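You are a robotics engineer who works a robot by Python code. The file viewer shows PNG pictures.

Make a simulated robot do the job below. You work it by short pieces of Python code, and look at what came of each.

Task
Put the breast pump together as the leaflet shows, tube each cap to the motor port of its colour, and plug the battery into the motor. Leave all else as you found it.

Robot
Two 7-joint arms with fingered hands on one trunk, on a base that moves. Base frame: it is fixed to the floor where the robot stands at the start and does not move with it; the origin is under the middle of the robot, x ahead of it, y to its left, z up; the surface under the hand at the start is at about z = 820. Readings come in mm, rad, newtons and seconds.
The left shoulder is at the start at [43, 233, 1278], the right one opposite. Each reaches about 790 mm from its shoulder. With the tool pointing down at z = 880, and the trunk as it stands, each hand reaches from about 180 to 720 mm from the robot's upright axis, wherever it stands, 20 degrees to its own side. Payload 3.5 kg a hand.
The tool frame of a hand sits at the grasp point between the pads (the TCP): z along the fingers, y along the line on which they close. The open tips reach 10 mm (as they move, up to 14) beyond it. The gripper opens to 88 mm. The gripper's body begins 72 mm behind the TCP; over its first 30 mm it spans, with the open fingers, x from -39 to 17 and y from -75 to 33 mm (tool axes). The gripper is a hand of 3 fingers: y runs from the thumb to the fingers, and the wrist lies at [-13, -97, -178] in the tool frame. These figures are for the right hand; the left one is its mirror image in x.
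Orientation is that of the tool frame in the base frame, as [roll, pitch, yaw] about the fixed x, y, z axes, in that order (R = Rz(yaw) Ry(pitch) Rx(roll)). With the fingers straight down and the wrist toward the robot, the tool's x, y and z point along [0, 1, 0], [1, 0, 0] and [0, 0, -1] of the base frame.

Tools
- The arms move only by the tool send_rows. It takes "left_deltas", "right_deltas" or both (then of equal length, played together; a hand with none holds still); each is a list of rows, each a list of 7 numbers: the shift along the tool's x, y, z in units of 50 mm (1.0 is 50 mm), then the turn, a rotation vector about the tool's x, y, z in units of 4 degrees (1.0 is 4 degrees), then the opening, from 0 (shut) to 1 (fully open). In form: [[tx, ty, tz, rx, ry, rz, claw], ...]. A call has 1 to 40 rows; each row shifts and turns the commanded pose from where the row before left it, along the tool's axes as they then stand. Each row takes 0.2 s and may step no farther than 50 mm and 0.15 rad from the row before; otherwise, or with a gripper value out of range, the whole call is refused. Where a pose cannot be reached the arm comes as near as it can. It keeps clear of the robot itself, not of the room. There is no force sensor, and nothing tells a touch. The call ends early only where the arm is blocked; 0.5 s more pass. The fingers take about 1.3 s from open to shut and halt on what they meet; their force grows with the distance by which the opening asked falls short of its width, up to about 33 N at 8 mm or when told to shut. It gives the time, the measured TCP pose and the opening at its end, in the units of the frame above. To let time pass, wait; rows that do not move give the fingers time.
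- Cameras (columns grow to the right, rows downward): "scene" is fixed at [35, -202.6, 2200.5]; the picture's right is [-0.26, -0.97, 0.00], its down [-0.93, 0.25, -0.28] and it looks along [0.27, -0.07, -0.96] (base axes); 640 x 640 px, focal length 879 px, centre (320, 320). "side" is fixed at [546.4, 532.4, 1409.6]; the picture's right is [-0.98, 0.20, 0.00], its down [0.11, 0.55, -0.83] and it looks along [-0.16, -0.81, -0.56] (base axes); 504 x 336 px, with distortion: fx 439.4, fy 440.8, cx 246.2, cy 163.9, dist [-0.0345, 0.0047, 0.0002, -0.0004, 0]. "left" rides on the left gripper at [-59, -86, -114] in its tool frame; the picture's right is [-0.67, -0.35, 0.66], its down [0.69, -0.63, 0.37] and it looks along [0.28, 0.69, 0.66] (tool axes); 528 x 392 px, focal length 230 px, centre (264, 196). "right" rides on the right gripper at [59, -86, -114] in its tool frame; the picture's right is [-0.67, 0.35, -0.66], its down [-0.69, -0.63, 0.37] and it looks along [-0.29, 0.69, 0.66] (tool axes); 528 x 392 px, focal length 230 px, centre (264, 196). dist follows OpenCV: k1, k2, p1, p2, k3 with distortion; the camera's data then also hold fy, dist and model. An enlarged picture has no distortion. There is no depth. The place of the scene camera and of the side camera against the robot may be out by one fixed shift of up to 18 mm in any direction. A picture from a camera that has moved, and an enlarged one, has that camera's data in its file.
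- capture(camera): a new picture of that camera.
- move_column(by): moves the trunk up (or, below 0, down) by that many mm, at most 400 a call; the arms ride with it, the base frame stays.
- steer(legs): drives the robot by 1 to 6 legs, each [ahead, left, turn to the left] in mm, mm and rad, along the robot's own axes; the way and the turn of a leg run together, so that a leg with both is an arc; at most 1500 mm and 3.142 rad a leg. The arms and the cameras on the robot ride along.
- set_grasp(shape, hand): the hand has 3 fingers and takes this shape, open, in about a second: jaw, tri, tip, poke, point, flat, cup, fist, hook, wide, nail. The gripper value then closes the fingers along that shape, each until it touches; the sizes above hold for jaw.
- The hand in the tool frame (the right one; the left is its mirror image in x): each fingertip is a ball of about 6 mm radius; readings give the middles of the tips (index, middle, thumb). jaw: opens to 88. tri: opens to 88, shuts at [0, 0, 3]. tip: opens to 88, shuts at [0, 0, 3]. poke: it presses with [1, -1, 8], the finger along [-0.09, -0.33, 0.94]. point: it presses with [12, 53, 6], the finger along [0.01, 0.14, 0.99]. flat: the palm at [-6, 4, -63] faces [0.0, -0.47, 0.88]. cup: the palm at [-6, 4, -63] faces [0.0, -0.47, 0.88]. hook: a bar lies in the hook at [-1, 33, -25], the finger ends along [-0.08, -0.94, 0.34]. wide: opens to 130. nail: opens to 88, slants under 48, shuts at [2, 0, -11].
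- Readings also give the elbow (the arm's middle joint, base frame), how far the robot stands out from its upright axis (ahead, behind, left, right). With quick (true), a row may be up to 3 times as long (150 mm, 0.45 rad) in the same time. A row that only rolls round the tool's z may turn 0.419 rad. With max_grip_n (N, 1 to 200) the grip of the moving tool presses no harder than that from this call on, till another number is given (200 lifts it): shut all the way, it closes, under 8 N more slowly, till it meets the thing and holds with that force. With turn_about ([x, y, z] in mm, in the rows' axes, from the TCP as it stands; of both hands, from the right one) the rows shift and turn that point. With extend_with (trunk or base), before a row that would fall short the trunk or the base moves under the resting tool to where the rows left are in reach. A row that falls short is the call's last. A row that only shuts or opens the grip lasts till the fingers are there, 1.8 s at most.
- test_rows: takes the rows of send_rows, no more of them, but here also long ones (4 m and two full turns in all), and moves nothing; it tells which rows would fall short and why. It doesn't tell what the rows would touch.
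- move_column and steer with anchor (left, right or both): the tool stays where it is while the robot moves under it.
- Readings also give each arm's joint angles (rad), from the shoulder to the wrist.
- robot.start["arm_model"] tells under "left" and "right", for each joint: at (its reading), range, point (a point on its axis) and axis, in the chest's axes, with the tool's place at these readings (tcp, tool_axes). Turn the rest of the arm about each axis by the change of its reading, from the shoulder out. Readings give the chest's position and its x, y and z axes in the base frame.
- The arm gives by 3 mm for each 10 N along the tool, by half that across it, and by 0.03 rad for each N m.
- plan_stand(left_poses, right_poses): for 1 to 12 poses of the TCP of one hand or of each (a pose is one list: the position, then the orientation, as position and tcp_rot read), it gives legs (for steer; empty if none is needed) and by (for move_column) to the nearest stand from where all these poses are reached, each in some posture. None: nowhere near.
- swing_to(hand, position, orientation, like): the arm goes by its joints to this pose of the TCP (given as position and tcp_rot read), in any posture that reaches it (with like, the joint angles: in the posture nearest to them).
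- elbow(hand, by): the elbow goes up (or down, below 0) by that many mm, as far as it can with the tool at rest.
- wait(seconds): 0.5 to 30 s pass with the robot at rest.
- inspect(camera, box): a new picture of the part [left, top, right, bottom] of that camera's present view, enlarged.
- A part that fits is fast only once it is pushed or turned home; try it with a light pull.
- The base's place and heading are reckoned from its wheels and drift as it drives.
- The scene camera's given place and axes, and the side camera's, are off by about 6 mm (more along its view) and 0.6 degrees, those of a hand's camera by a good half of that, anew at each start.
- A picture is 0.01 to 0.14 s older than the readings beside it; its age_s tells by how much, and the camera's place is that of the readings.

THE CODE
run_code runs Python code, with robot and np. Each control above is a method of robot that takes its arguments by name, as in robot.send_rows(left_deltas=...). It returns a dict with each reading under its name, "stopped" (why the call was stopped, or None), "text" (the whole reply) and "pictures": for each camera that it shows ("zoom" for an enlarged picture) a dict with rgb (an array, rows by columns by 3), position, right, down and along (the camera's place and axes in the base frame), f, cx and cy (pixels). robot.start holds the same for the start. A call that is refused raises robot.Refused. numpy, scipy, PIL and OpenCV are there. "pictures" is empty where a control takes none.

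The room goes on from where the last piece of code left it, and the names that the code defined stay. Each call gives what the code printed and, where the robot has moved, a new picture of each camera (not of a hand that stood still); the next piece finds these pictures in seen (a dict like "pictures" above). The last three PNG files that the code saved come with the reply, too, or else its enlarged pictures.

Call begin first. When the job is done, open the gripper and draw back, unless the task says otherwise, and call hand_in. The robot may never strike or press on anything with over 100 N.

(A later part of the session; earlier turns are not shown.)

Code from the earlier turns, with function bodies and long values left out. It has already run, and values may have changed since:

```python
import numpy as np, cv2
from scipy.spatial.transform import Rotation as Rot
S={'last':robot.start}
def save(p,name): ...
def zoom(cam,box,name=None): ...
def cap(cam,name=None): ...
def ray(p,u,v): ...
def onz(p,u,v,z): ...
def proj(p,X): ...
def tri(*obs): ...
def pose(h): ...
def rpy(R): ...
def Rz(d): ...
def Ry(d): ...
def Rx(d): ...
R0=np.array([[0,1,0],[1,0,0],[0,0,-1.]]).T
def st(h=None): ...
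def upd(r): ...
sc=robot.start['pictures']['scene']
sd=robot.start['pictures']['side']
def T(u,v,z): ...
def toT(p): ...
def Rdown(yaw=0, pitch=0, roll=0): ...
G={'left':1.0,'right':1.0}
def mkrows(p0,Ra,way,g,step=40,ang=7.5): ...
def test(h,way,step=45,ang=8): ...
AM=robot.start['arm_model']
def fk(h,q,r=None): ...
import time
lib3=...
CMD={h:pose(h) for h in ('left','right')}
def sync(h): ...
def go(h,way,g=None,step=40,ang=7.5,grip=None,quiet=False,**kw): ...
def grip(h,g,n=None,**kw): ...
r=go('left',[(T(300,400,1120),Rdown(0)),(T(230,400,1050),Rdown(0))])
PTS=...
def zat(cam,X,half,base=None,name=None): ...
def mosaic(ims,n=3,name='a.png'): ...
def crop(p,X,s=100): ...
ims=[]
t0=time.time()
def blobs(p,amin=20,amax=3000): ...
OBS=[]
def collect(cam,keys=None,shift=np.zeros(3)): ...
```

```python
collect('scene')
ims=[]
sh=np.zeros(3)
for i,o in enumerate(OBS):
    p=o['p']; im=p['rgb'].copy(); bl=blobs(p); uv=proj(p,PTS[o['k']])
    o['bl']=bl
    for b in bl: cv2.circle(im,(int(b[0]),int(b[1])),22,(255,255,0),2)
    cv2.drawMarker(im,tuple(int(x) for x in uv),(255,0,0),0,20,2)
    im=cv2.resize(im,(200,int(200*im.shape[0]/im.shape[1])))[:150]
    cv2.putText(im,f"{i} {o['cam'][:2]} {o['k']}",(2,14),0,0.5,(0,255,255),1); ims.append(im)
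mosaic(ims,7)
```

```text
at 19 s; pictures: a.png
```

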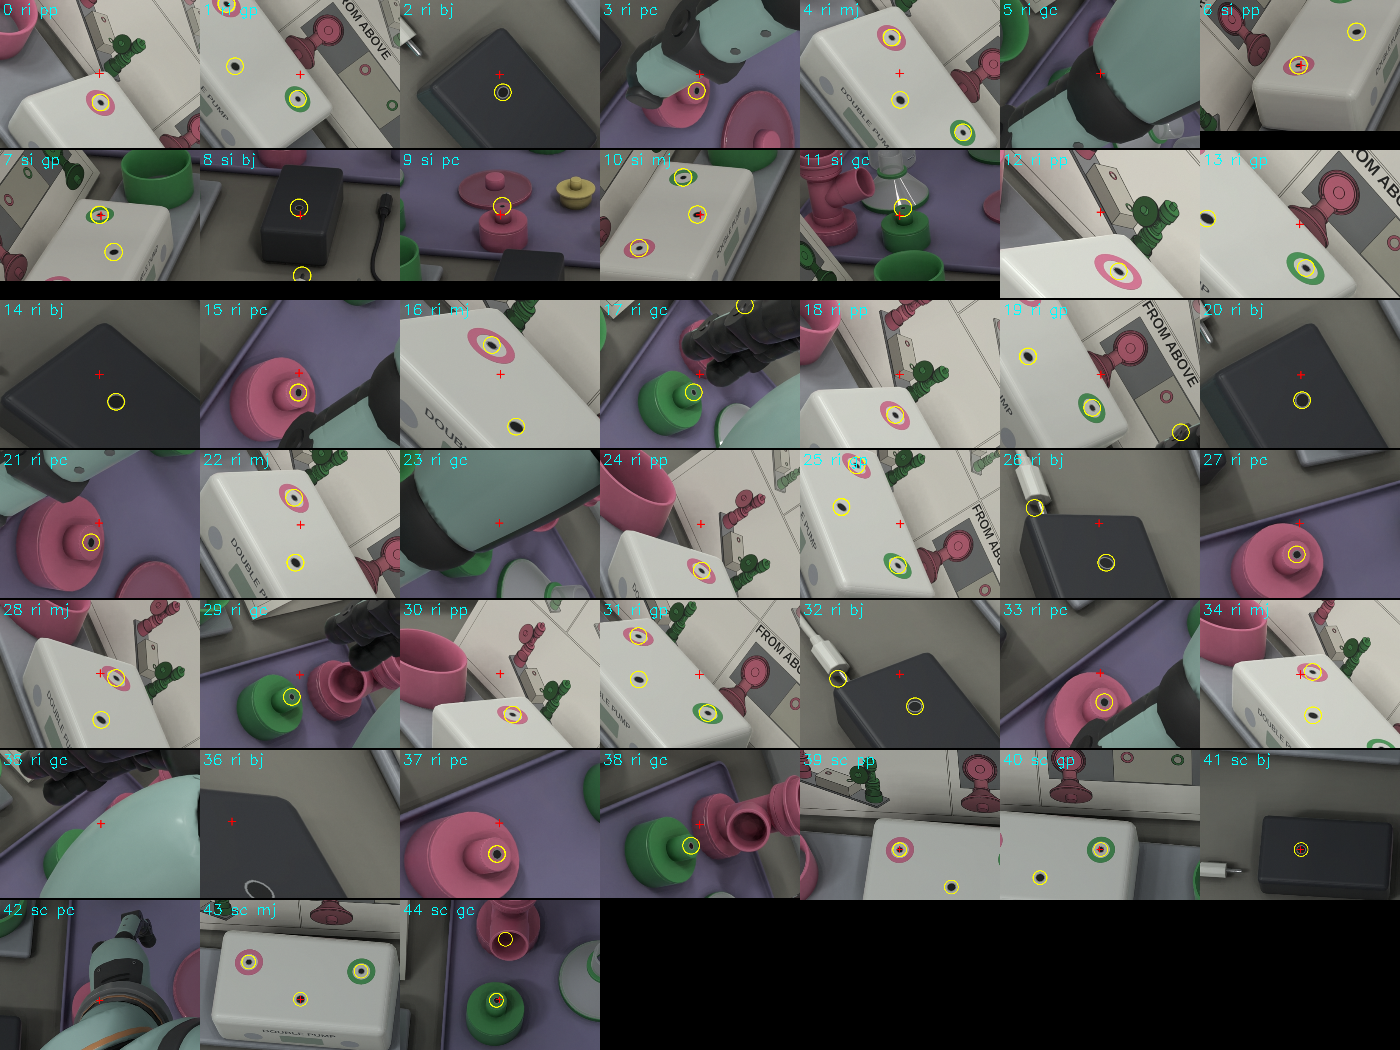

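```python
from scipy.optimize import least_squares
CAL={c:np.zeros(6) for c in ('scene','side','left','right')}  # shift & rotvec in the camera's own axes
def axes(p): 
    A=np.array([p['right'],p['down'],p['along']],float).T
    U,_,Vt=np.linalg.svd(A); return U@Vt
def corr(p,c,extra=None):
    A=axes(p); q=dict(p); q['position']=np.array(p['position'])+A@c[:3]
    B=A@Rot.from_rotvec(c[3:]).as_matrix()
    if extra is not None:
        q['position']=q['position']+extra[:3]; B=Rot.from_rotvec(extra[3:]).as_matrix()@B
    q['right'],q['down'],q['along']=B.T; return q
def assoc(cal,pts,tol,shift=None):
    D=[]
    for i,o in enumerate(OBS):
        if 'bl' not in o: o['bl']=blobs(o['p'])
        if not o['bl']: continue
        X=pts[o['k']]+(shift if (shift is not None and o['cam'] in('left','right')) else 0)
        q=corr(o['p'],cal[o['cam']]); uv=proj(q,X); sc_=np.linalg.norm(X-q['position'])/q['f']
        b=min(o['bl'],key=lambda b:np.hypot(b[0]-uv[0],b[1]-uv[1]))
        near=[x for x in o['bl'] if np.hypot(x[0]-b[0],x[1]-b[1])<4]
        if np.hypot(b[0]-uv[0],b[1]-uv[1])*sc_<tol: D.append((i,np.mean([x[:2] for x in near],0)+0.5))
    return D
def BA(D):
    keys=list(PTS); cams=list(CAL)
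    pid={}; 
    for i,_ in D:
        o=OBS[i]
        if o['pose'] is not None: pid.setdefault((o['cam'],)+tuple(np.round(o['p']['position'],0)),len(pid))
    def un(x): 
        return {c:x[6*j:6*j+6] for j,c in enumerate(cams)},{k:x[24+3*j:27+3*j] for j,k in enumerate(keys)},x[24+3*len(keys):].reshape(-1,6)
    def res(x,only=False):
        cal,pts,ex=un(x); out=[]
        for i,uv in D:
            o=OBS[i]; e=ex[pid[(o['cam'],)+tuple(np.round(o['p']['position'],0))]] if o['pose'] is not None else None
            q=corr(o['p'],cal[o['cam']],e); X=pts[o['k']]
            out+=list((proj(q,X)-uv)*np.linalg.norm(X-q['position'])/q['f']/0.15)
        if only: return np.array(out)*0.15
        for c in cams:
            out+=list(cal[c][:3]/(14 if c in('scene','side') else 3))+list(cal[c][3:]/(0.008 if c in('scene','side') else 0.005))
        out+=list((ex[:,:3]/0.3).ravel())+list((ex[:,3:]/0.002).ravel())
        return np.array(out)
    x0=np.concatenate([CAL[c] for c in cams]+[PTS[k] for k in keys]+[np.zeros(6*len(pid))])
    s=least_squares(res,x0,loss='soft_l1',x_scale='jac')
    cal,pts,ex=un(s.x); return cal,pts,ex,res(s.x,True).reshape(-1,2),s
D=assoc(CAL,PTS,16,shift=np.array([-8,-8,-15.]))
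print(len(D),[i for i,_ in D])
cal,pts,ex,rs,s=BA(D)
print(np.round(np.linalg.norm(rs,axis=1),2))
for c in cal: print(c,cal[c][:3],np.degrees(cal[c][3:]))
for k in pts: print(k,pts[k],toT(pts[k]),pts[k]-PTS[k])
print(ex[:,:3],np.degrees(ex[:,3:]))
```

```text
35 [0, 1, 2, 3, 4, 6, 7, 8, 9, 10, 11, 13, 14, 15, 16, 17, 18, 19, 20, 21, 22, 26, 27, 29, 31, 32, 33, 34, 37, 38, 39, 40, 41, 43, 44]
[0.09 0.07 0.16 0.02 0.02 0.05 0.02 0.05 0.05 0.06 0.03 0.01 0.02 0.04 0.02 0.03 0.06 0.06 0.01 0.06 0.01 0.02 0.05 0.01 0.02 0.05 0.01 0.02 0.06 0.08 0.01
 0.03 0.08 0.04 0.05]
scene [7.04 8.59 7.86] [0.16 0.13 0.4 ]
side [ 4.23 12.54 -2.16] [-0.16 -0.13 -0.05]
left [0. 0. 0.] [-0.  0. -0.]
right [ 0.7  -1.55 -5.12] [ 0.28  0.03 -0.16]
pp [ 649.2  -118.54  882.04] [654.06  87.88 882.04] [  4.73  -9.61 -26.7 ]
gp [ 615.65 -209.26  882.16] [650.18  -8.77 882.16] [  2.99 -11.51 -25.75]
bj [ 445.85 -228.28  860.96] [494.58 -79.33 860.96] [ -1.89 -10.63 -17.86]
pc [ 441.93 -377.56  866.39] [ 536.97 -222.52  866.39] [ -4.4  -12.19 -15.26]
mj [ 604.07 -153.48  882.03] [621.93  40.7  882.03] [  3.78 -10.09 -26.27]
gc [ 566.18 -433.29  866.65] [ 672.36 -237.12  866.65] [ -3.21  -9.4  -14.35]
[[ 0.55  0.01 -0.29]
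 [-0.12  0.04  0.14]
 [-0.24  0.09  0.24]
 [ 0.09 -0.01  0.03]
 [-0.06 -0.09 -0.05]
 [ 0.01 -0.04 -0.09]] [[ 0.03 -0.09  0.08]
 [-0.01 -0.01 -0.04]
 [ 0.07 -0.02 -0.01]
 [-0.03 -0.1   0.05]
 [-0.09  0.04 -0.  ]
 [ 0.03  0.15 -0.05]]
at 19 s; pictures: none, as the robot has not moved
```

```python
CAL=cal; PTS=pts
scc=corr(sc,CAL['scene']); sdc=corr(sd,CAL['side'])
for n,a in [('edge L',(0,405)),('edge R',(555,441)),('back L',(0,78)),('back R',(553,109)),('rightwall',(556,330))]:
    print(n,toT(onz(scc,*a,820)))
print('floor/wall',toT(onz(scc,466,600,0)),toT(onz(scc,466,480,0)),toT(onz(scc,478,600,80)))
print('wall corner', toT(tri((scc,553,109),(sdc,121,88))[0]))
for z in (0,100,200,300): print('base', z, onz(scc,300,520,z), toT(onz(scc,300,520,z)), toT(onz(scc,250,502,z)))
# elbow sweep
rng=np.random.default_rng(0); m=AM['right']; lo,hi=np.array(m['range']).T
E=np.array([fk('right',lo+(hi-lo)*rng.random(7))[2][3] for i in range(4000)])
for ph in (0,10,20,30):
    print(ph,toT(E@Rz(ph).T)[:,1].min())
zoom('scene',[0,400,480,640],'a.png')
print(S['last']['text'])
```

```text
edge L [330.21 328.1  820.  ]
edge R [ 315.16 -546.32  820.  ]
back L [913.   416.56 820.  ]
back R [ 898.37 -558.92  820.  ]
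rightwall [ 495.86 -552.92  820.  ]
floor/wall [  60.33 -538.39    0.  ] [ 342.61 -538.12    0.  ] [  62.74 -553.06   80.  ]
wall corner [ 903.27 -560.69  813.31]
base 0 [ 174.09 -198.05    0.  ] [ 226.77 -134.56    0.  ] [263.89  -9.95   0.  ]
base 100 [ 167.39 -198.5   100.  ] [ 220.54 -137.06  100.  ] [255.96 -18.14 100.  ]
base 200 [ 160.69 -198.94  200.  ] [ 214.3  -139.55  200.  ] [248.04 -26.32 200.  ]
base 300 [ 153.99 -199.39  300.  ] [ 208.07 -142.05  300.  ] [240.11 -34.51 300.  ]
0 -525.1857797967967
10 -508.1063652574317
20 -485.00107844269564
30 -455.80547341553915
clock: 18.8
left_position: [342.8, 310.1, 1049.7]
left_tcp_rot: [3.141, -0.006, 1.26]
left_width: 87.6
left_shape: jaw
left_fingertips: [[-5.0, 49.8, 2.4], [8.9, 50.7, 3.8], [-0.1, -50.3, 1.2]]
left_joint angles: [1.159, 1.909, -1.436, 2.491, 1.161, -0.742, 1.103]
left_elbow: [62.1, 525.8, 1352.6]
right_position: [380.7, -385.7, 1022.9]
right_tcp_rot: [-3.139, 0.355, 1.436]
right_width: 87.9
right_shape: jaw
right_fingertips: [[5.8, 48.6, 2.0], [-9.0, 50.3, 3.6], [-0.2, -49.6, 0.6]]
right_joint angles: [-0.895, 2.375, 0.468, 2.264, 1.016, -1.101, 1.927]
right_elbow: [155.3, -464.7, 1404.5]
trunk travel left (down, up): [-330.0, 124.0]
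robot x, y, heading: [-0.5, -0.8, -0.003]
stands out: [445.0, 230.0, 602.0, 538.0]
chest position: [-16.3, 0.6, 1255.7]
chest axes: [[0.999, 0.0, -0.0439], [0.0, 1.0, -0.0002], [0.0439, 0.0002, 0.999]]
at 19 s; pictures: a.png
```

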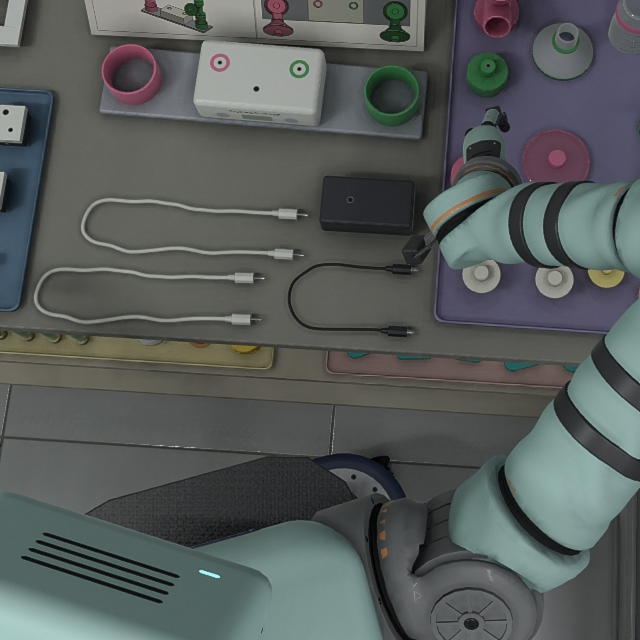

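```python
lib4 = r'''
WF={'R':Rz(19),'t':np.zeros(3)}
def toT(p): return np.array(p,float)@WF['R'].T+WF['t']
def fromT(p): return (np.array(p,float)-WF['t'])@WF['R']
def opose(h):
    r=S['last']; return np.array(r[h+'_position'],float), Rot.from_euler('xyz',r[h+'_tcp_rot']).as_matrix()
def pose(h):
    p,R=opose(h); return toT(p),WF['R']@R
def Wp(p,cam):
    q=corr(p,CAL[cam]); R,t=(Rz(19),np.zeros(3)) if cam in('scene','side') else (WF['R'],WF['t'])
    q['position']=R@q['position']+t
    for k in('right','down','along'): q[k]=R@q[k]
    q['raw']=p; q['cam']=cam
    if cam in('left','right'): q['tool']=pose(cam)
    return q
def zoom(cam,box,name=None):
    r=robot.inspect(camera=cam,box=[int(round(b)) for b in box]); p=r['pictures']['zoom']
    if name: save(p,name)
    return Wp(p,cam)
def cap(cam,name=None):
    r=robot.capture(camera=cam); p=r['pictures'][cam]
    if name: save(p,name)
    return Wp(p,cam)
def Rdown(yaw=0,pitch=0,roll=0): return Rz(yaw)@Ry(-pitch)@Rx(roll)@R0
def V(*a): return np.array(a,float)
def sync(h): CMD[h]=pose(h)
def test(h,way,step=40,ang=7.5):
    if isinstance(way,tuple): way=[way]
    p,R=CMD[h]; rows=mkrows(p,R,way,G[h],step,ang)
    if len(rows)>40: rows=mkrows(p,R,way,G[h],100,20)
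    r=robot.test_rows(**{h+'_deltas':rows}); return r['text'].split('\n')[0]
class Halt(Exception): pass
def go(h,way,g=None,step=40,ang=7.5,grip=None,quiet=False,check=True,tol=6,**kw):
    if isinstance(way,tuple): way=[way]
    gg=G[h] if g is None else g
    p,R=CMD[h]; rows=mkrows(p,R,way,gg,step,ang)
    if grip is not None: kw['max_grip_n']=grip
    for i in range(0,len(rows),40):
        ch=rows[i:i+40]
        if check and np.abs(np.array(ch)[:,:6]).sum()>0.3:
            t=robot.test_rows(**{h+'_deltas':ch})['text']
            if not t.startswith('every row'): raise Halt(t.split('\n')[0])
        G[h]=gg
        r=upd(robot.send_rows(**{h+'_deltas':ch},**kw))
        for w in ch:
            p=p+R@np.array(w[:3])*50; R=R@Rot.from_rotvec(np.radians(np.array(w[3:6])*4)).as_matrix()
        CMD[h]=(p,R); pm,Rm=pose(h)
        if r.get('stopped') or np.linalg.norm(pm-p)>tol:
            print('wanted',p,'at',pm,'elbow',toT(r[h+'_elbow']),[l for l in r['text'].split('\n') if 'short' in l or 'row' in l])
            if r.get('stopped'): sync(h)
            raise Halt('stopped or off')
    if not quiet: print(h,pm,'err',pm-p,'rot',np.degrees(Rot.from_matrix(Rm@R.T).as_rotvec()),'w',r[h+'_width'],'elb',toT(r[h+'_elbow']).round(0))
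    return r
def grip(h,g,n=None,**kw): return go(h,(None,None),g=g,grip=n,**kw)
def wait(s=0.5): return upd(robot.wait(seconds=s))
def st(h=None):
    r=S['last']
    for k in ([h] if h else ['left','right']):
        p,R=pose(k)
        print(k,p,'x',R[:,0],'y',R[:,1],'z',R[:,2],'w',r[k+'_width'],'J',np.array(r[k+'_joint angles']),'el',toT(r[k+'_elbow']).round(0))
def zat(cam,X,half=None,base=None,name=None):
    half=half or {'scene':53,'side':28}.get(cam,33)
    b=base or cap(cam); u,v=proj(b,X); H,W=b['rgb'].shape[:2]
    if (np.array(X)-b['position'])@b['along']<=0 or not(0<=u<W and 0<=v<H): return None
    hw=half*W/H; u=np.clip(u,hw,W-hw); v=np.clip(v,half,H-half)
    return zoom(cam,[u-hw,v-half,u+hw,v+half],name)
def findhole(p,X,tol=6):
    bl=blobs(p)
    if not bl: return None
    uv=proj(p,X); s=np.linalg.norm(X-p['position'])/p['f']
    b=min(bl,key=lambda b:np.hypot(b[0]-uv[0],b[1]-uv[1]))
    if np.hypot(b[0]-uv[0],b[1]-uv[1])*s>tol: return None
    return np.mean([x[:2] for x in bl if np.hypot(x[0]-b[0],x[1]-b[1])<4],0)+0.5
def relocal(cam='right',keys=None,tol=12,apply=True):
    b=cap(cam); A=[];B=[]
    for k in keys or MK:
        p=zat(cam,MK[k],base=b)
        uv=findhole(p,MK[k],tol) if p else None
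        if uv is None: continue
        X=onz(p,*uv,MK[k][2]); print(k,X-MK[k]); A.append(X[:2]); B.append(MK[k][:2])
    A=np.array(A);B=np.array(B); a=A-A.mean(0); c=B-B.mean(0)
    th=np.arctan2((a[:,0]*c[:,1]-a[:,1]*c[:,0]).sum(),(a*c).sum()); R=Rz(np.degrees(th))
    t=np.append(B.mean(0)-R[:2,:2]@A.mean(0),0)
    print('fix deg',np.degrees(th),'t',t,'res',np.linalg.norm(A@R[:2,:2].T+t[:2]-B,axis=1))
    if apply:
        WF['R']=R@WF['R']; WF['t']=R@WF['t']+t
        for h in CMD: CMD[h]=(R@CMD[h][0]+t,R@CMD[h][1])
'''
open('lib4.py','w').write(lib4); exec(lib4)
MK={k:Rz(19)@v for k,v in PTS.items()}; print(MK)
sync('left');sync('right')
r=upd(robot.steer(legs=[[8,24,0],[0,0,0.35]])); print(r['text']); sync('left');sync('right'); st()
```

```text
{'pp': array([652.43,  99.28, 882.04]), 'gp': array([650.24,   2.58, 882.16]), 'bj': array([495.89, -70.69, 860.96]), 'pc': array([ 540.77, -213.11,  866.39]), 'mj': array([621.12,  51.55, 882.03]), 'gc': array([ 676.4 , -225.35,  866.65])}
clock: 21.2
left_position: [224.9, 432.7, 1049.0]
left_tcp_rot: [-3.14, -0.005, 1.605]
left_width: 87.6
left_shape: jaw
left_fingertips: [[-5.0, 49.8, 2.4], [8.9, 50.7, 3.8], [-0.1, -50.3, 1.2]]
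left_joint angles: [1.161, 1.911, -1.436, 2.492, 1.161, -0.742, 1.103]
left_elbow: [-112.8, 541.3, 1351.1]
right_position: [496.3, -209.1, 1023.3]
right_tcp_rot: [-3.141, 0.354, 1.781]
right_width: 87.9
right_shape: jaw
right_fingertips: [[5.8, 48.6, 2.0], [-9.0, 50.3, 3.6], [-0.2, -49.6, 0.6]]
right_joint angles: [-0.894, 2.374, 0.468, 2.265, 1.016, -1.101, 1.927]
right_elbow: [309.0, -357.9, 1407.4]
trunk travel left (down, up): [-330.0, 124.0]
robot x, y, heading: [7.1, 30.5, 0.345]
stands out: [444.0, 259.0, 602.0, 539.0]
chest position: [-6.7, 18.5, 1253.7]
chest axes: [[0.9393, 0.3402, -0.0436], [-0.3406, 0.9402, -0.0002], [0.0409, 0.015, 0.9991]]
left [  71.77  482.35 1049.  ] x [-0.36  0.93  0.  ] y [ 0.93  0.36 -0.  ] z [-0.  0. -1.] w 87.6 J [ 1.16  1.91 -1.44  2.49  1.16 -0.74  1.1 ] el [-283.  475. 1351.]
right [ 537.34  -36.13 1023.3 ] x [-0.48  0.8  -0.35] y [ 0.86  0.52 -0.  ] z [ 0.18 -0.3  -0.94] w 87.9 J [-0.89  2.37  0.47  2.27  1.02 -1.1   1.93] el [ 409. -238. 1407.]
at 21 s; pictures: scene, right, left, side
```

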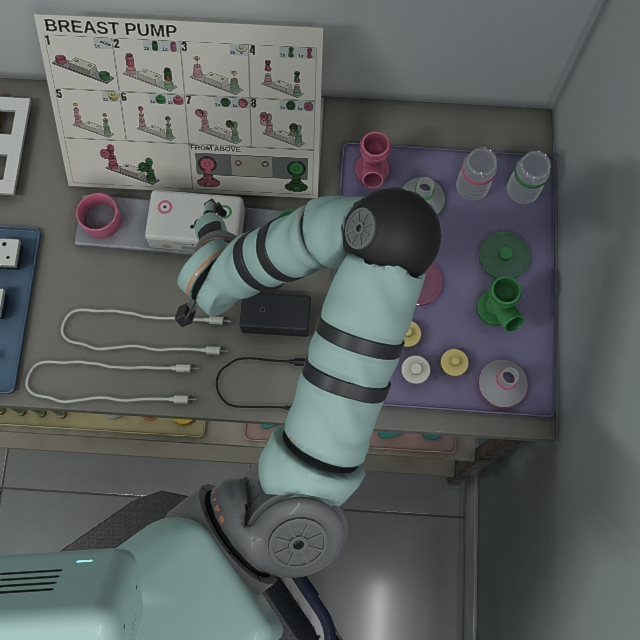

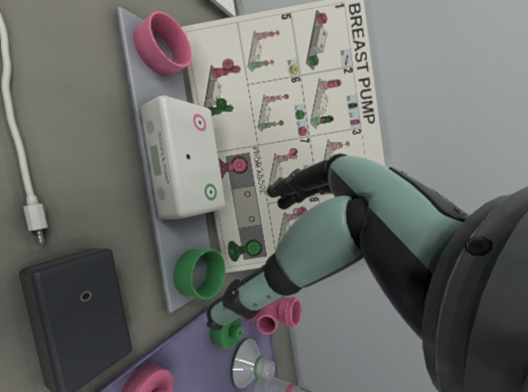

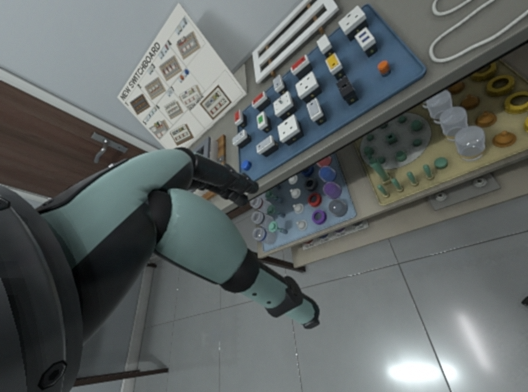

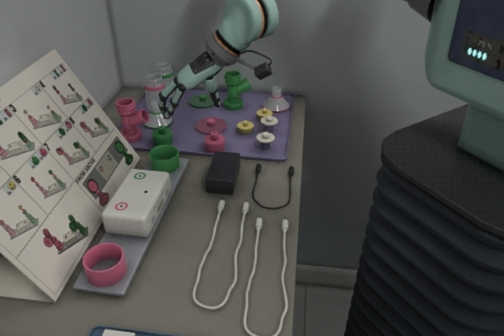

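```python
go('right',(V(520,-60,1040),Rdown(20)))
wait(0.5)
relocal()
m=AM['right']; lo,hi=np.array(m['range']).T
E=np.array([fk('right',lo+(hi-lo)*rng.random(7))[2][3] for i in range(4000)]); print('elbow min v',toT(E)[:,1].min())
go('right',(V(520,200,1080),Rdown(45)))
st('right')
```

```text
right [ 519.17  -59.84 1037.7 ] err [-0.83  0.16 -2.3 ] rot [0.14 0.27 0.1 ] w 87.9 elb [ 366. -358. 1345.]
pp [-1.01 -3.62  0.  ]
gp [-1.29 -3.45  0.  ]
bj [-1.36 -2.83  0.  ]
pc [-1.78 -3.02  0.  ]
mj [-1.15 -3.38  0.  ]
gc [-1.93 -3.45  0.  ]
fix deg 0.16732967099712118 t [1.24 1.53 0.  ] res [0.2  0.06 0.17 0.11 0.07 0.05]
elbow min v -456.51096281209186
right [ 518.75  202.48 1080.3 ] err [-1.25  2.48  0.3 ] rot [-0.02  0.02 -0.1 ] w 87.9 elb [ 473. -151. 1175.]
right [ 518.75  202.48 1080.3 ] x [-0.71  0.71  0.  ] y [ 0.71  0.71 -0.  ] z [-0. -0. -1.] w 87.9 J [ 0.94  0.94 -0.67  1.95  1.4  -1.78  1.43] el [ 473. -151. 1175.]
at 26 s; pictures: scene, right, side, 123_zoom.png, 124_zoom.png, 125_zoom.png
```

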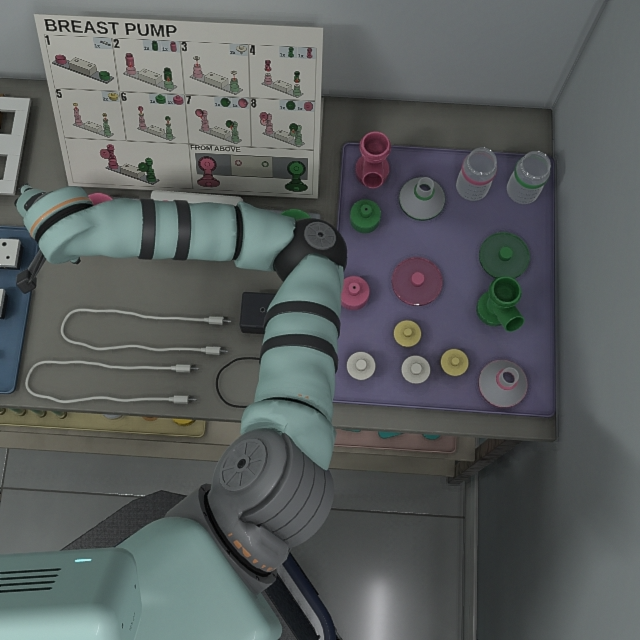

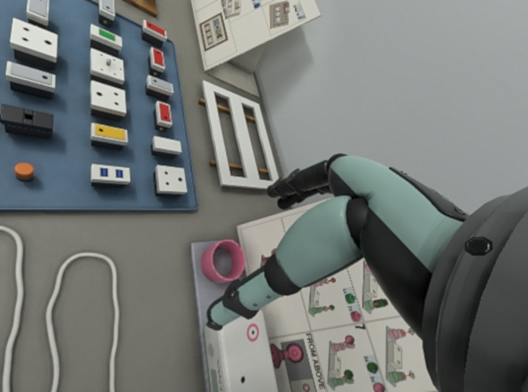

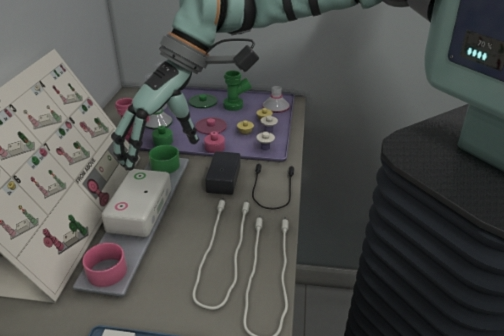

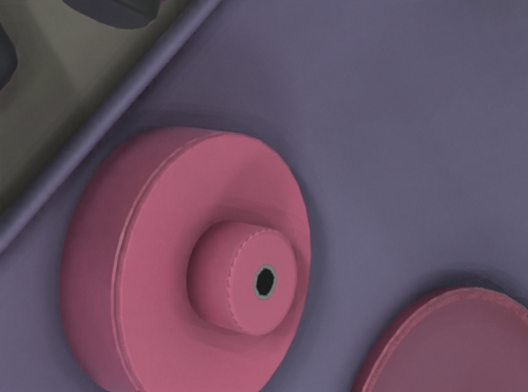

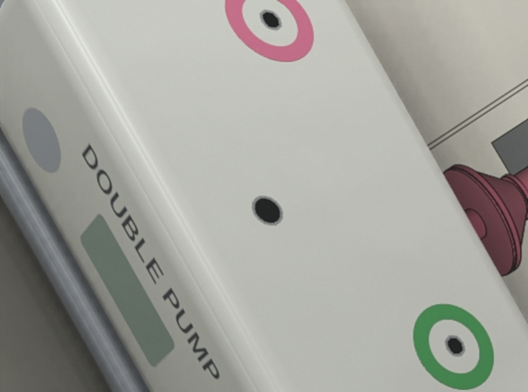

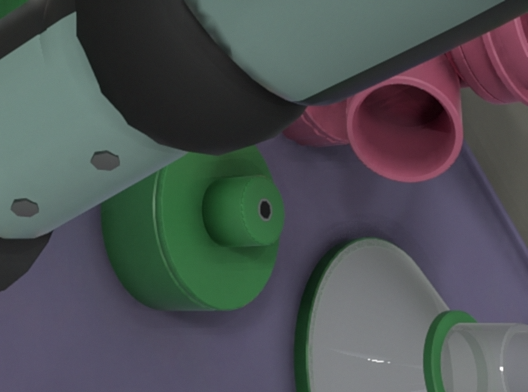

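```python
Z={}
Z['s1']=zoom('scene',[340,125,450,235],'a.png')
Z['s2']=zoom('scene',[450,130,560,240],'b.png')
Z['s3']=zoom('scene',[450,225,560,335],'c.png')
```

```text
at 26 s; pictures: a.png, b.png, c.png
```

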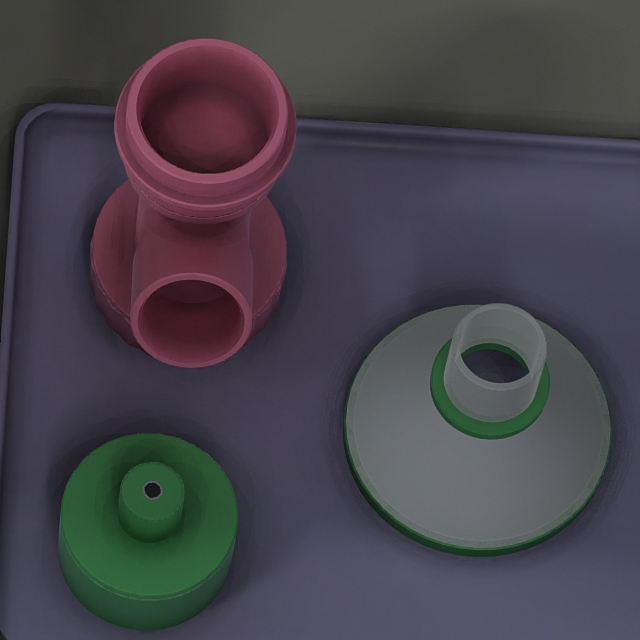

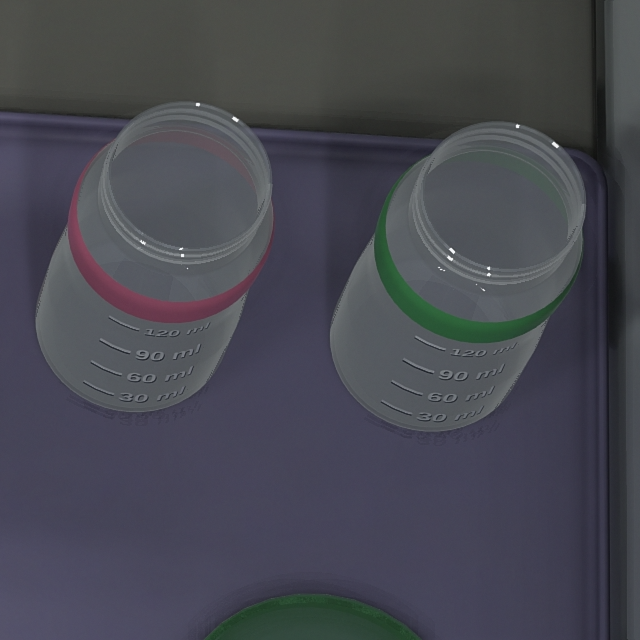

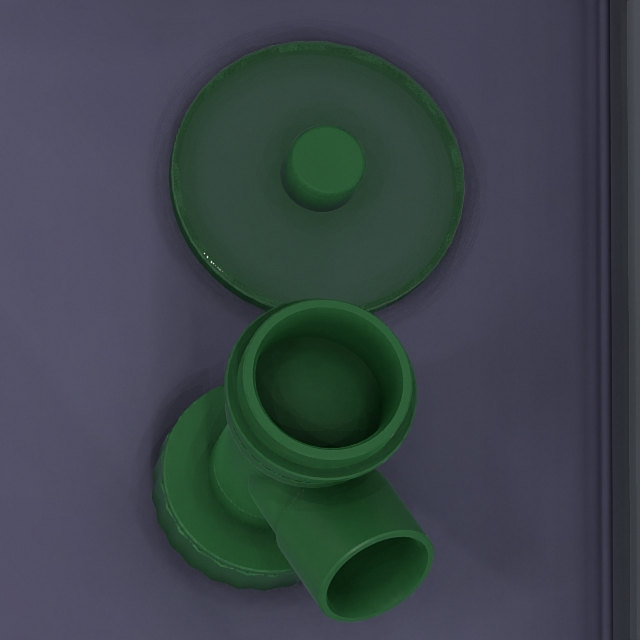

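```python
Z['s4']=zoom('scene',[335,245,445,355],'a.png')
Z['s5']=zoom('scene',[335,300,445,410],'b.png')
Z['s6']=zoom('scene',[430,310,540,420],'c.png')
```

```text
at 26 s; pictures: a.png, b.png, c.png
```

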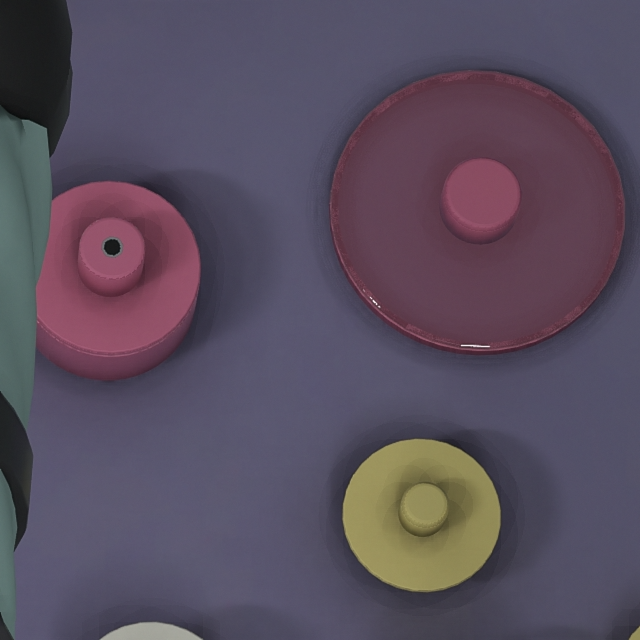

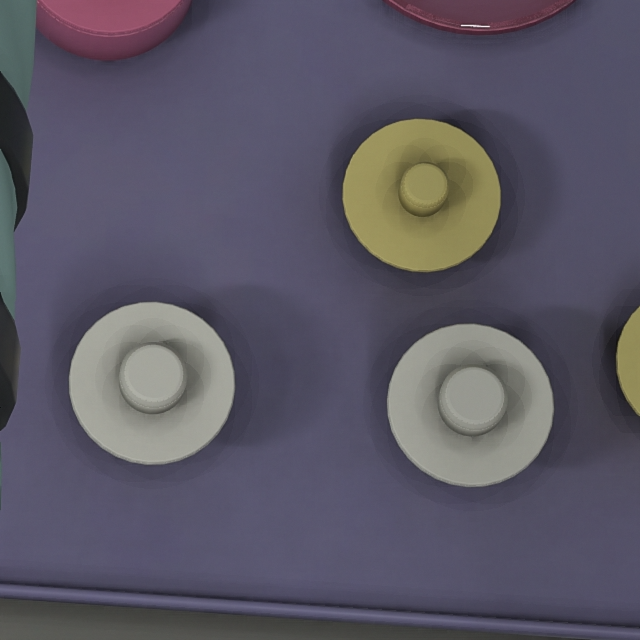

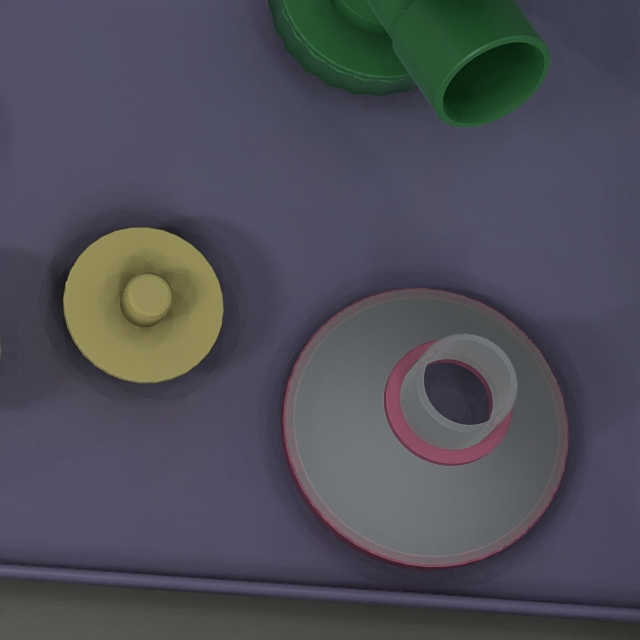

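```python
go('right',(V(400,60,1180),Rdown(45)))
Z['d1']=zoom('side',[105,55,205,122],'a.png')
Z['d2']=zoom('side',[105,92,195,152],'b.png')
Z['d3']=zoom('side',[180,62,280,129],'c.png')
Z['d4']=zoom('side',[195,97,295,164],'d.png')
Z['d5']=zoom('side',[215,65,305,125],'e.png')
Z['d6']=zoom('side',[125,130,209,186],'f.png')
Z['d7']=zoom('side',[62,235,146,291],'f.png')
mosaic([Z['d%d'%i]['rgb'] for i in (1,2,3,4)],2,'a.png')
mosaic([Z['d%d'%i]['rgb'] for i in (5,6,7)],2,'b.png')
Z['s7']=zoom('scene',[50,165,160,275]);Z['s8']=zoom('scene',[235,175,345,285])
mosaic([Z['s7']['rgb'],Z['s8']['rgb']],2,'c.png')
```

```text
Traceback (most recent call last):
  File "code17", line 2, in <module>
    go('right',(V(400,60,1180),Rdown(45)))
    ~~^^^^^^^^^^^^^^^^^^^^^^^^^^^^^^^^^^^^
Halt: right hand would fall short: row 6 (row 6: joint 4 at its end (1 is at the shoulder); short by 31.0 mm and 0.0 rad; another posture of the arm reaches the last pose; with extend_with the robot looks for a place from which the rows are in reach)
at 26 s; pictures: scene, side
```

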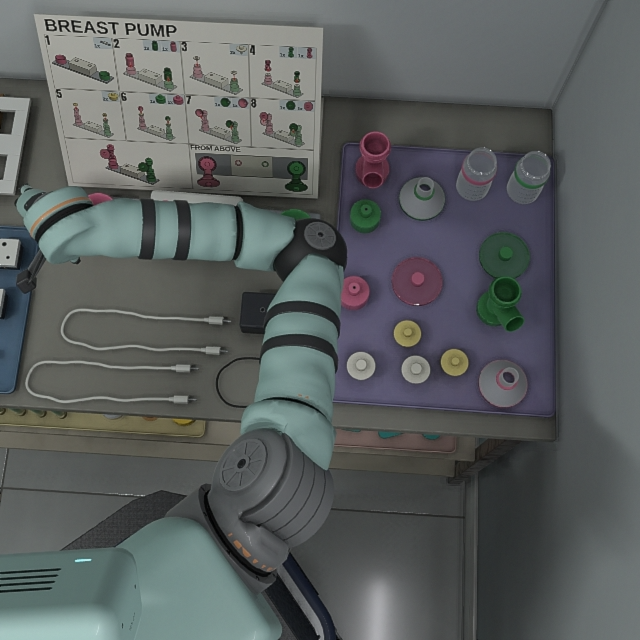

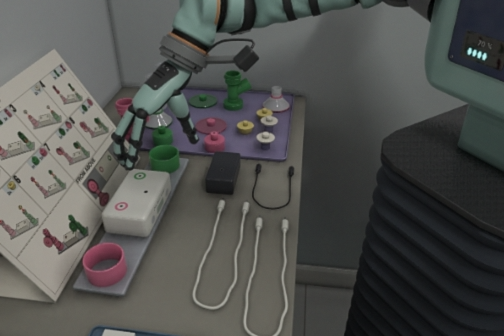

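```python
go('right',(V(500,110,1200),Rdown(45)))
Z['d1']=zoom('side',[105,55,205,122],'a.png')
Z['d2']=zoom('side',[105,92,195,152],'b.png')
Z['d3']=zoom('side',[180,62,280,129],'c.png')
Z['d4']=zoom('side',[195,97,295,164],'d.png')
Z['d5']=zoom('side',[215,65,305,125],'e.png')
Z['d6']=zoom('side',[125,130,209,186],'f.png')
Z['d7']=zoom('side',[62,235,146,291],'f.png')
mosaic([Z['d%d'%i]['rgb'] for i in (1,2,3,4)],2,'a.png')
mosaic([Z['d%d'%i]['rgb'] for i in (5,6,7)],2,'b.png')
Z['s7']=zoom('scene',[50,165,160,275]);Z['s8']=zoom('scene',[235,175,345,285])
mosaic([Z['s7']['rgb'],Z['s8']['rgb']],2,'c.png')
```

```text
right [ 500.96  109.27 1198.2 ] err [ 0.96 -0.73 -1.8 ] rot [ 0.15  0.02 -0.04] w 87.9 elb [ 468. -232. 1265.]
at 27 s; pictures: scene, right, side, a.png, b.png, c.png
```

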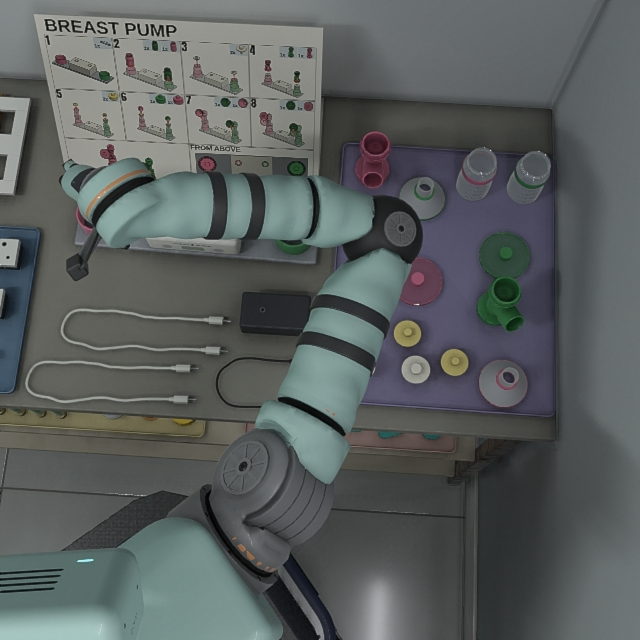

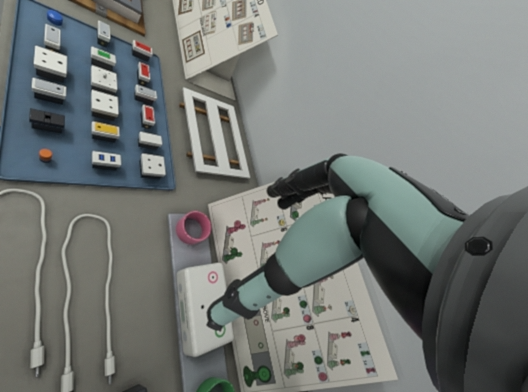

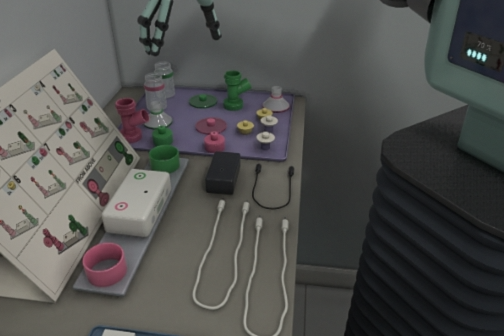

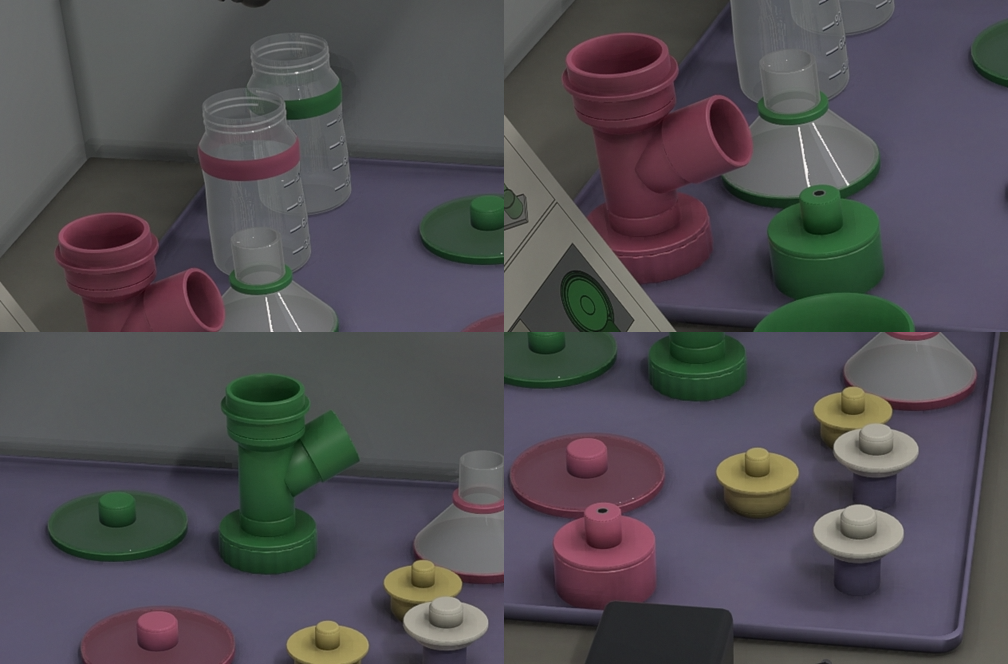

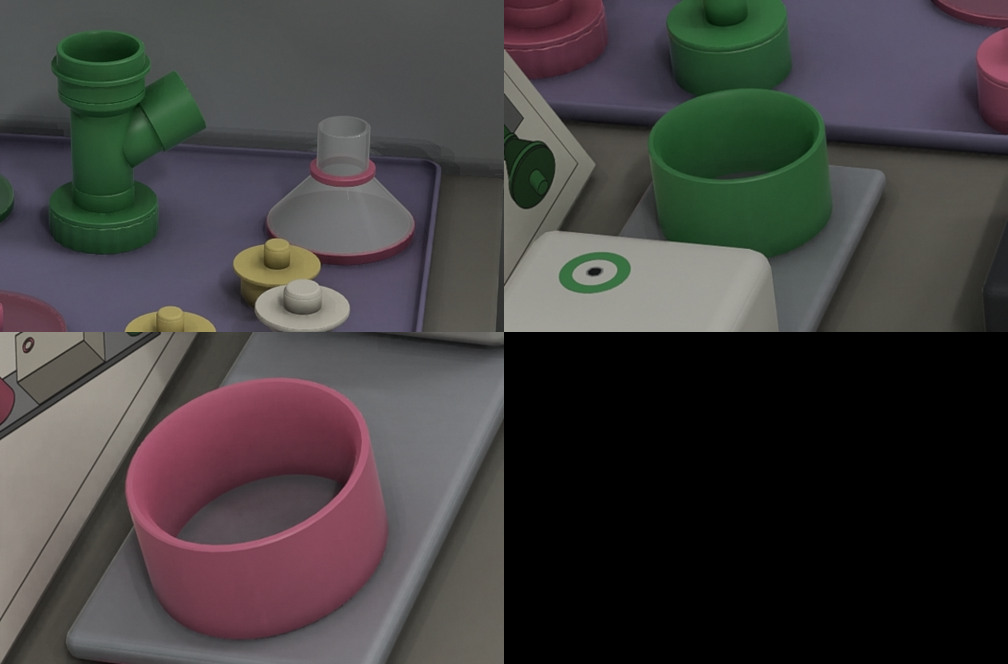

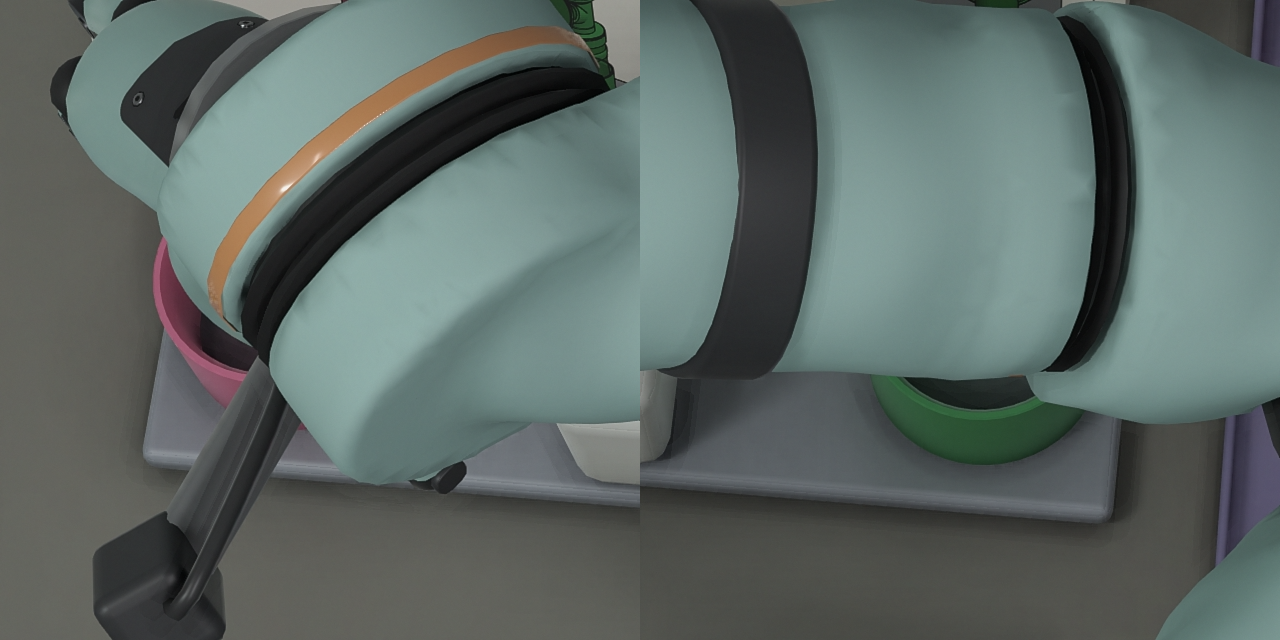

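```python
lib5=r'''
from scipy.optimize import least_squares
from scipy.ndimage import map_coordinates
def basis(n):
    n=np.array(n,float); n/=np.linalg.norm(n); a=np.cross(n,[0,1,0.]) if abs(n[1])<0.9 else np.cross(n,[1.,0,0]); a/=np.linalg.norm(a); return a,np.cross(n,a),n
def circ(c,r,n=(0,0,1),N=72):
    a,b,_=basis(n); t=np.linspace(0,2*np.pi,N,endpoint=False)
    return np.array(c)+r*(np.outer(np.cos(t),a)+np.outer(np.sin(t),b))
def fitbox(obs,n=(0,0,1),freen=False,z=None,r=None):
    # obs: (pic,(x0,y0,x1,y1)) with None for unknown sides
    cen=[(p,np.nanmean(np.array([b[0],b[2]],float)),np.nanmean(np.array([b[1],b[3]],float))) for p,b in obs]
    c0=tri(*cen)[0] if len(obs)>1 else onz(*cen[0],z if z is not None else 900)
    a,b_,n0=basis(n)
    def un(x):
        nn=n0+x[4]*a+x[5]*b_; return x[:3],x[3],nn/np.linalg.norm(nn)
    def res(x):
        c,rr,nn=un(x); o=[]
        for p,b in obs:
            uv=proj(p,circ(c,rr,nn,180)); e=[uv[:,0].min(),uv[:,1].min(),uv[:,0].max(),uv[:,1].max()]
            o+=[e[i]-b[i] for i in range(4) if b[i] is not None]
        o+=list(x[4:]*(0.01 if freen else 1e4))
        if z is not None: o.append((c[2]-z)*100)
        if r is not None: o.append((rr-r)*100)
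        return o
    s=least_squares(res,np.r_[c0,r or 20,0,0]); c,rr,nn=un(s.x)
    return c,rr,nn,np.round(s.fun[:-2],1)
def edges(p,c,r,n,w=4,N=90,sel=None):
    X=circ(c,r,n,N); uv=proj(p,X); t=np.roll(uv,-1,0)-np.roll(uv,1,0); nr=np.c_[t[:,1],-t[:,0]]; nr/=np.linalg.norm(nr,axis=1)[:,None]
    s=np.arange(-w-1,w+1.01,0.25); P=uv[:,None]+s[None,:,None]*nr[:,None]-0.5
    im=cv2.GaussianBlur(p['rgb'].astype(np.float32),(0,0),0.9)
    I=np.stack([map_coordinates(im[...,k],[P[...,1],P[...,0]],order=1,mode='nearest') for k in range(3)],-1)
    g=np.linalg.norm(I[:,8:]-I[:,:-8],axis=-1); j=g.argmax(1); gm=g.max(1); d=s[4:-4][j]
    H,W=im.shape[:2]; ok=(gm>6)&(j>0)&(j<g.shape[1]-1)&(uv[:,0]>w)&(uv[:,0]<W-w)&(uv[:,1]>w)&(uv[:,1]<H-w)
    return np.nonzero(ok)[0],(uv+d[:,None]*nr)[ok],nr[ok]
def refine(pics,c,r,n=(0,0,1),freen=False,z=None,fixr=False,w=(5,3,2),N=90):
    c=np.array(c,float); n=np.array(n,float); r0=r
    for ww in w:
        E=[edges(p,c,r,n,ww,N) for p in pics]; a,b,n0=basis(n)
        def un(x):
            nn=n0+x[4]*a+x[5]*b; return x[:3],x[3],nn/np.linalg.norm(nn)
        def res(x):
            cc,rr,nn=un(x); X=circ(cc,rr,nn,N); o=[((proj(p,X[i])-uv)*nr).sum(1) for p,(i,uv,nr) in zip(pics,E)]
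            return np.concatenate(o)
        def full(x):
            o=list(res(x))+list(x[4:]*(1 if freen else 1e5))+list((x[:3]-c)*0.01)
            if z is not None: o.append((x[2]-z)*1e3)
            if fixr: o.append((x[3]-r0)*1e3)
            return o
        s=least_squares(full,np.r_[c,r,0,0],loss='cauchy',f_scale=0.7); rs=res(s.x); c,r,n=un(s.x)
    return c,r,n,(int((abs(rs)<1).sum()),len(rs))
def draw(p,circles=(),pts=(),im=None,col=(255,255,0)):
    im=p['rgb'].copy() if im is None else im
    for cc in circles:
        for u,v in proj(p,circ(*cc[:3],N=48)): 
            if abs(u)<5000 and abs(v)<5000: cv2.circle(im,(int(u),int(v)),1,col,-1)
    for X in pts:
        u,v=proj(p,X)
        if abs(u)<5000 and abs(v)<5000: cv2.drawMarker(im,(int(u),int(v)),(255,0,0),0,12,1)
    return im
def mosaic(ims,n=3,name='a.png'):
    ims=[i['rgb'] if isinstance(i,dict) else i for i in ims if i is not None]
    h=max(i.shape[0] for i in ims); w=max(i.shape[1] for i in ims); n=min(n,len(ims)); m=(len(ims)+n-1)//n
    o=np.zeros((m*h,n*w,3),np.uint8)
    for k,i in enumerate(ims): o[k//n*h:k//n*h+i.shape[0],k%n*w:k%n*w+i.shape[1]]=i
    save(o,name)
'''
open('lib5.py','w').write(lib5); exec(lib5)
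C={}
def F(name,obs,**kw):
    c,r,n,rs=fitbox([(Z[k],b) for k,b in obs],**kw)
    c2,r2,n2,q=refine([Z[k] for k,b in obs],c,r,n,freen=kw.get('freen',False),z=kw.get('z'),w=(3,2))
    C[name]=(c2,r2,n2); print(name,c,round(r,2),rs,'->',c2,round(r2,2),n2,q)
F('pconn_top',[('s1',(125,39,287,183)),('d2',(62,33,166,83))])
F('pconn_port',[('s1',(131,272,252,368)),('d2',(202,96,248,168))],n=(-.87,0,.5),freen=True)
F('gsh_stem',[('s1',(451,303,547,391)),('d2',(257,49,311,73))])
F('pbot',[('s2',(107,101,272,250)),('d1',(203,89,285,119))])
F('gbot',[('s2',(422,121,586,270)),('d1',(251,33,329,59))])
F('gcov_knob',[('s3',(291,126,364,195)),('d3',(100,160,134,175))])
F('gconn_top',[('s3',(241,299,413,462)),('d5',(57,31,145,68))])
F('pcov_knob',[('s4',(444,158,520,230)),('d4',(63,106,102,125))])
F('y1',[('s4',(343,438,501,592)),('d4',(212,120,295,161))])
F('v1',[('s5',(69,302,235,464)),('d4',(309,176,400,224))])
F('v2',[('s5',(387,323,553,486)),('d4',(329,97,414,138))])
F('y2',[('s6',(63,226,224,383)),('d4',(309,60,388,97))])
F('psh_stem',[('s6',(420,333,518,425)),('d5',(318,116,370,138))])
for k in ('s1','s2','s3','s4','s5','s6','d1','d2','d3','d4','d5'): Z[k]['ov']=draw(Z[k],C.values())
mosaic([Z[k]['ov'] for k in ('d1','d2','d3','d4','d5')],3,'a.png')
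mosaic([Z[k]['ov'] for k in ('s1','s2','s3','s6')],2,'b.png')
```

```text
pconn_top [ 764.24 -232.69  924.4 ] 22.21 [ 0.1 -0.3  0.1  1.9 -0.7  2.3 -1.6 -3. ] -> [ 763.93 -232.96  925.36] 22.03 [0. 0. 1.] (170, 176)
pconn_port [ 717.57 -232.91  890.51] 16.87 [-0.3  0.3  0.3 -0.1 -0.3  0.2 -0.1 -0.4] -> [ 717.16 -232.78  891.39] 16.79 [-0.9   0.01  0.43] (157, 160)
gsh_stem [ 718.46 -319.2   883.53] 13.28 [ 0.4  0.6 -0.4 -0.3 -1.4 -0.5  1.   0.3] -> [ 718.72 -319.36  883.03] 13.3 [-0. -0.  1.] (125, 144)
pbot [ 747.89 -403.91  923.15] 22.45 [ 0.2  0.3 -0.1  0.6 -0.6 -1.2 -1.2  0.5] -> [ 748.12 -404.    923.34] 22.11 [ 0. -0.  1.] (144, 156)
gbot [ 746.98 -489.32  924.18] 22.34 [-0.2  0.4  0.2  0.4 -0.  -1.4 -1.6  0.7] -> [ 747.52 -489.45  923.55] 22.13 [ 0. -0.  1.] (146, 162)
gcov_knob [ 624.4  -458.12  844.76] 10.25 [-0.1  0.4  0.1 -0.2 -0.6 -0.1  0.2 -0.1] -> [ 624.51 -458.34  844.27] 10.06 [-0.  0.  1.] (139, 174)
gconn_top [ 531.61 -442.26  924.68] 22.36 [ 0.1  0.4 -0.1  0.3 -1.3  0.8 -0.  -1.3] -> [ 531.77 -442.3   924.99] 22.02 [-0.  0.  1.] (142, 163)
pcov_knob [ 570.73 -315.55  844.2 ] 10.56 [ 0.   0.1 -0.  -0.1 -0.3  0.   0.4 -0. ] -> [ 570.95 -315.88  843.8 ] 10.27 [-0.  0.  1.] (167, 176)
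y1 [ 477.1  -302.38  843.55] 21.72 [-0.5  0.7  0.5 -0.1 -0.5  0.1 -0.6 -0.4] -> [ 476.99 -302.25  843.77] 21.61 [-0.  0.  1.] (158, 173)
v1 [ 417.06 -231.15  854.01] 22.32 [-0.2  0.2  0.2  0.3 -0.4  0.7 -0.5 -0.9] -> [ 416.87 -231.07  854.65] 22.25 [-0.  0.  1.] (153, 159)
v2 [ 416.71 -316.49  854.03] 22.3 [-0.3  0.6  0.2 -0.1 -0.7 -0.1 -0.4 -0.2] -> [ 416.34 -316.52  854.9 ] 22.27 [-0.  0.  1.] (149, 156)
y2 [ 434.82 -378.18  843.78] 21.8 [-0.1  0.4  0.1  0.  -0.5 -0.  -0.2 -0.2] -> [ 434.59 -378.11  844.04] 21.6 [-0.  0.  1.] (160, 167)
psh_stem [ 410.05 -458.01  883.19] 12.66 [ 0.4 -0.2 -0.6  2.4 -0.9  0.  -3.2 -1.3] -> [ 410.05 -458.37  882.99] 12.19 [0. 0. 1.] (117, 147)
at 27 s; pictures: a.png, b.png
```

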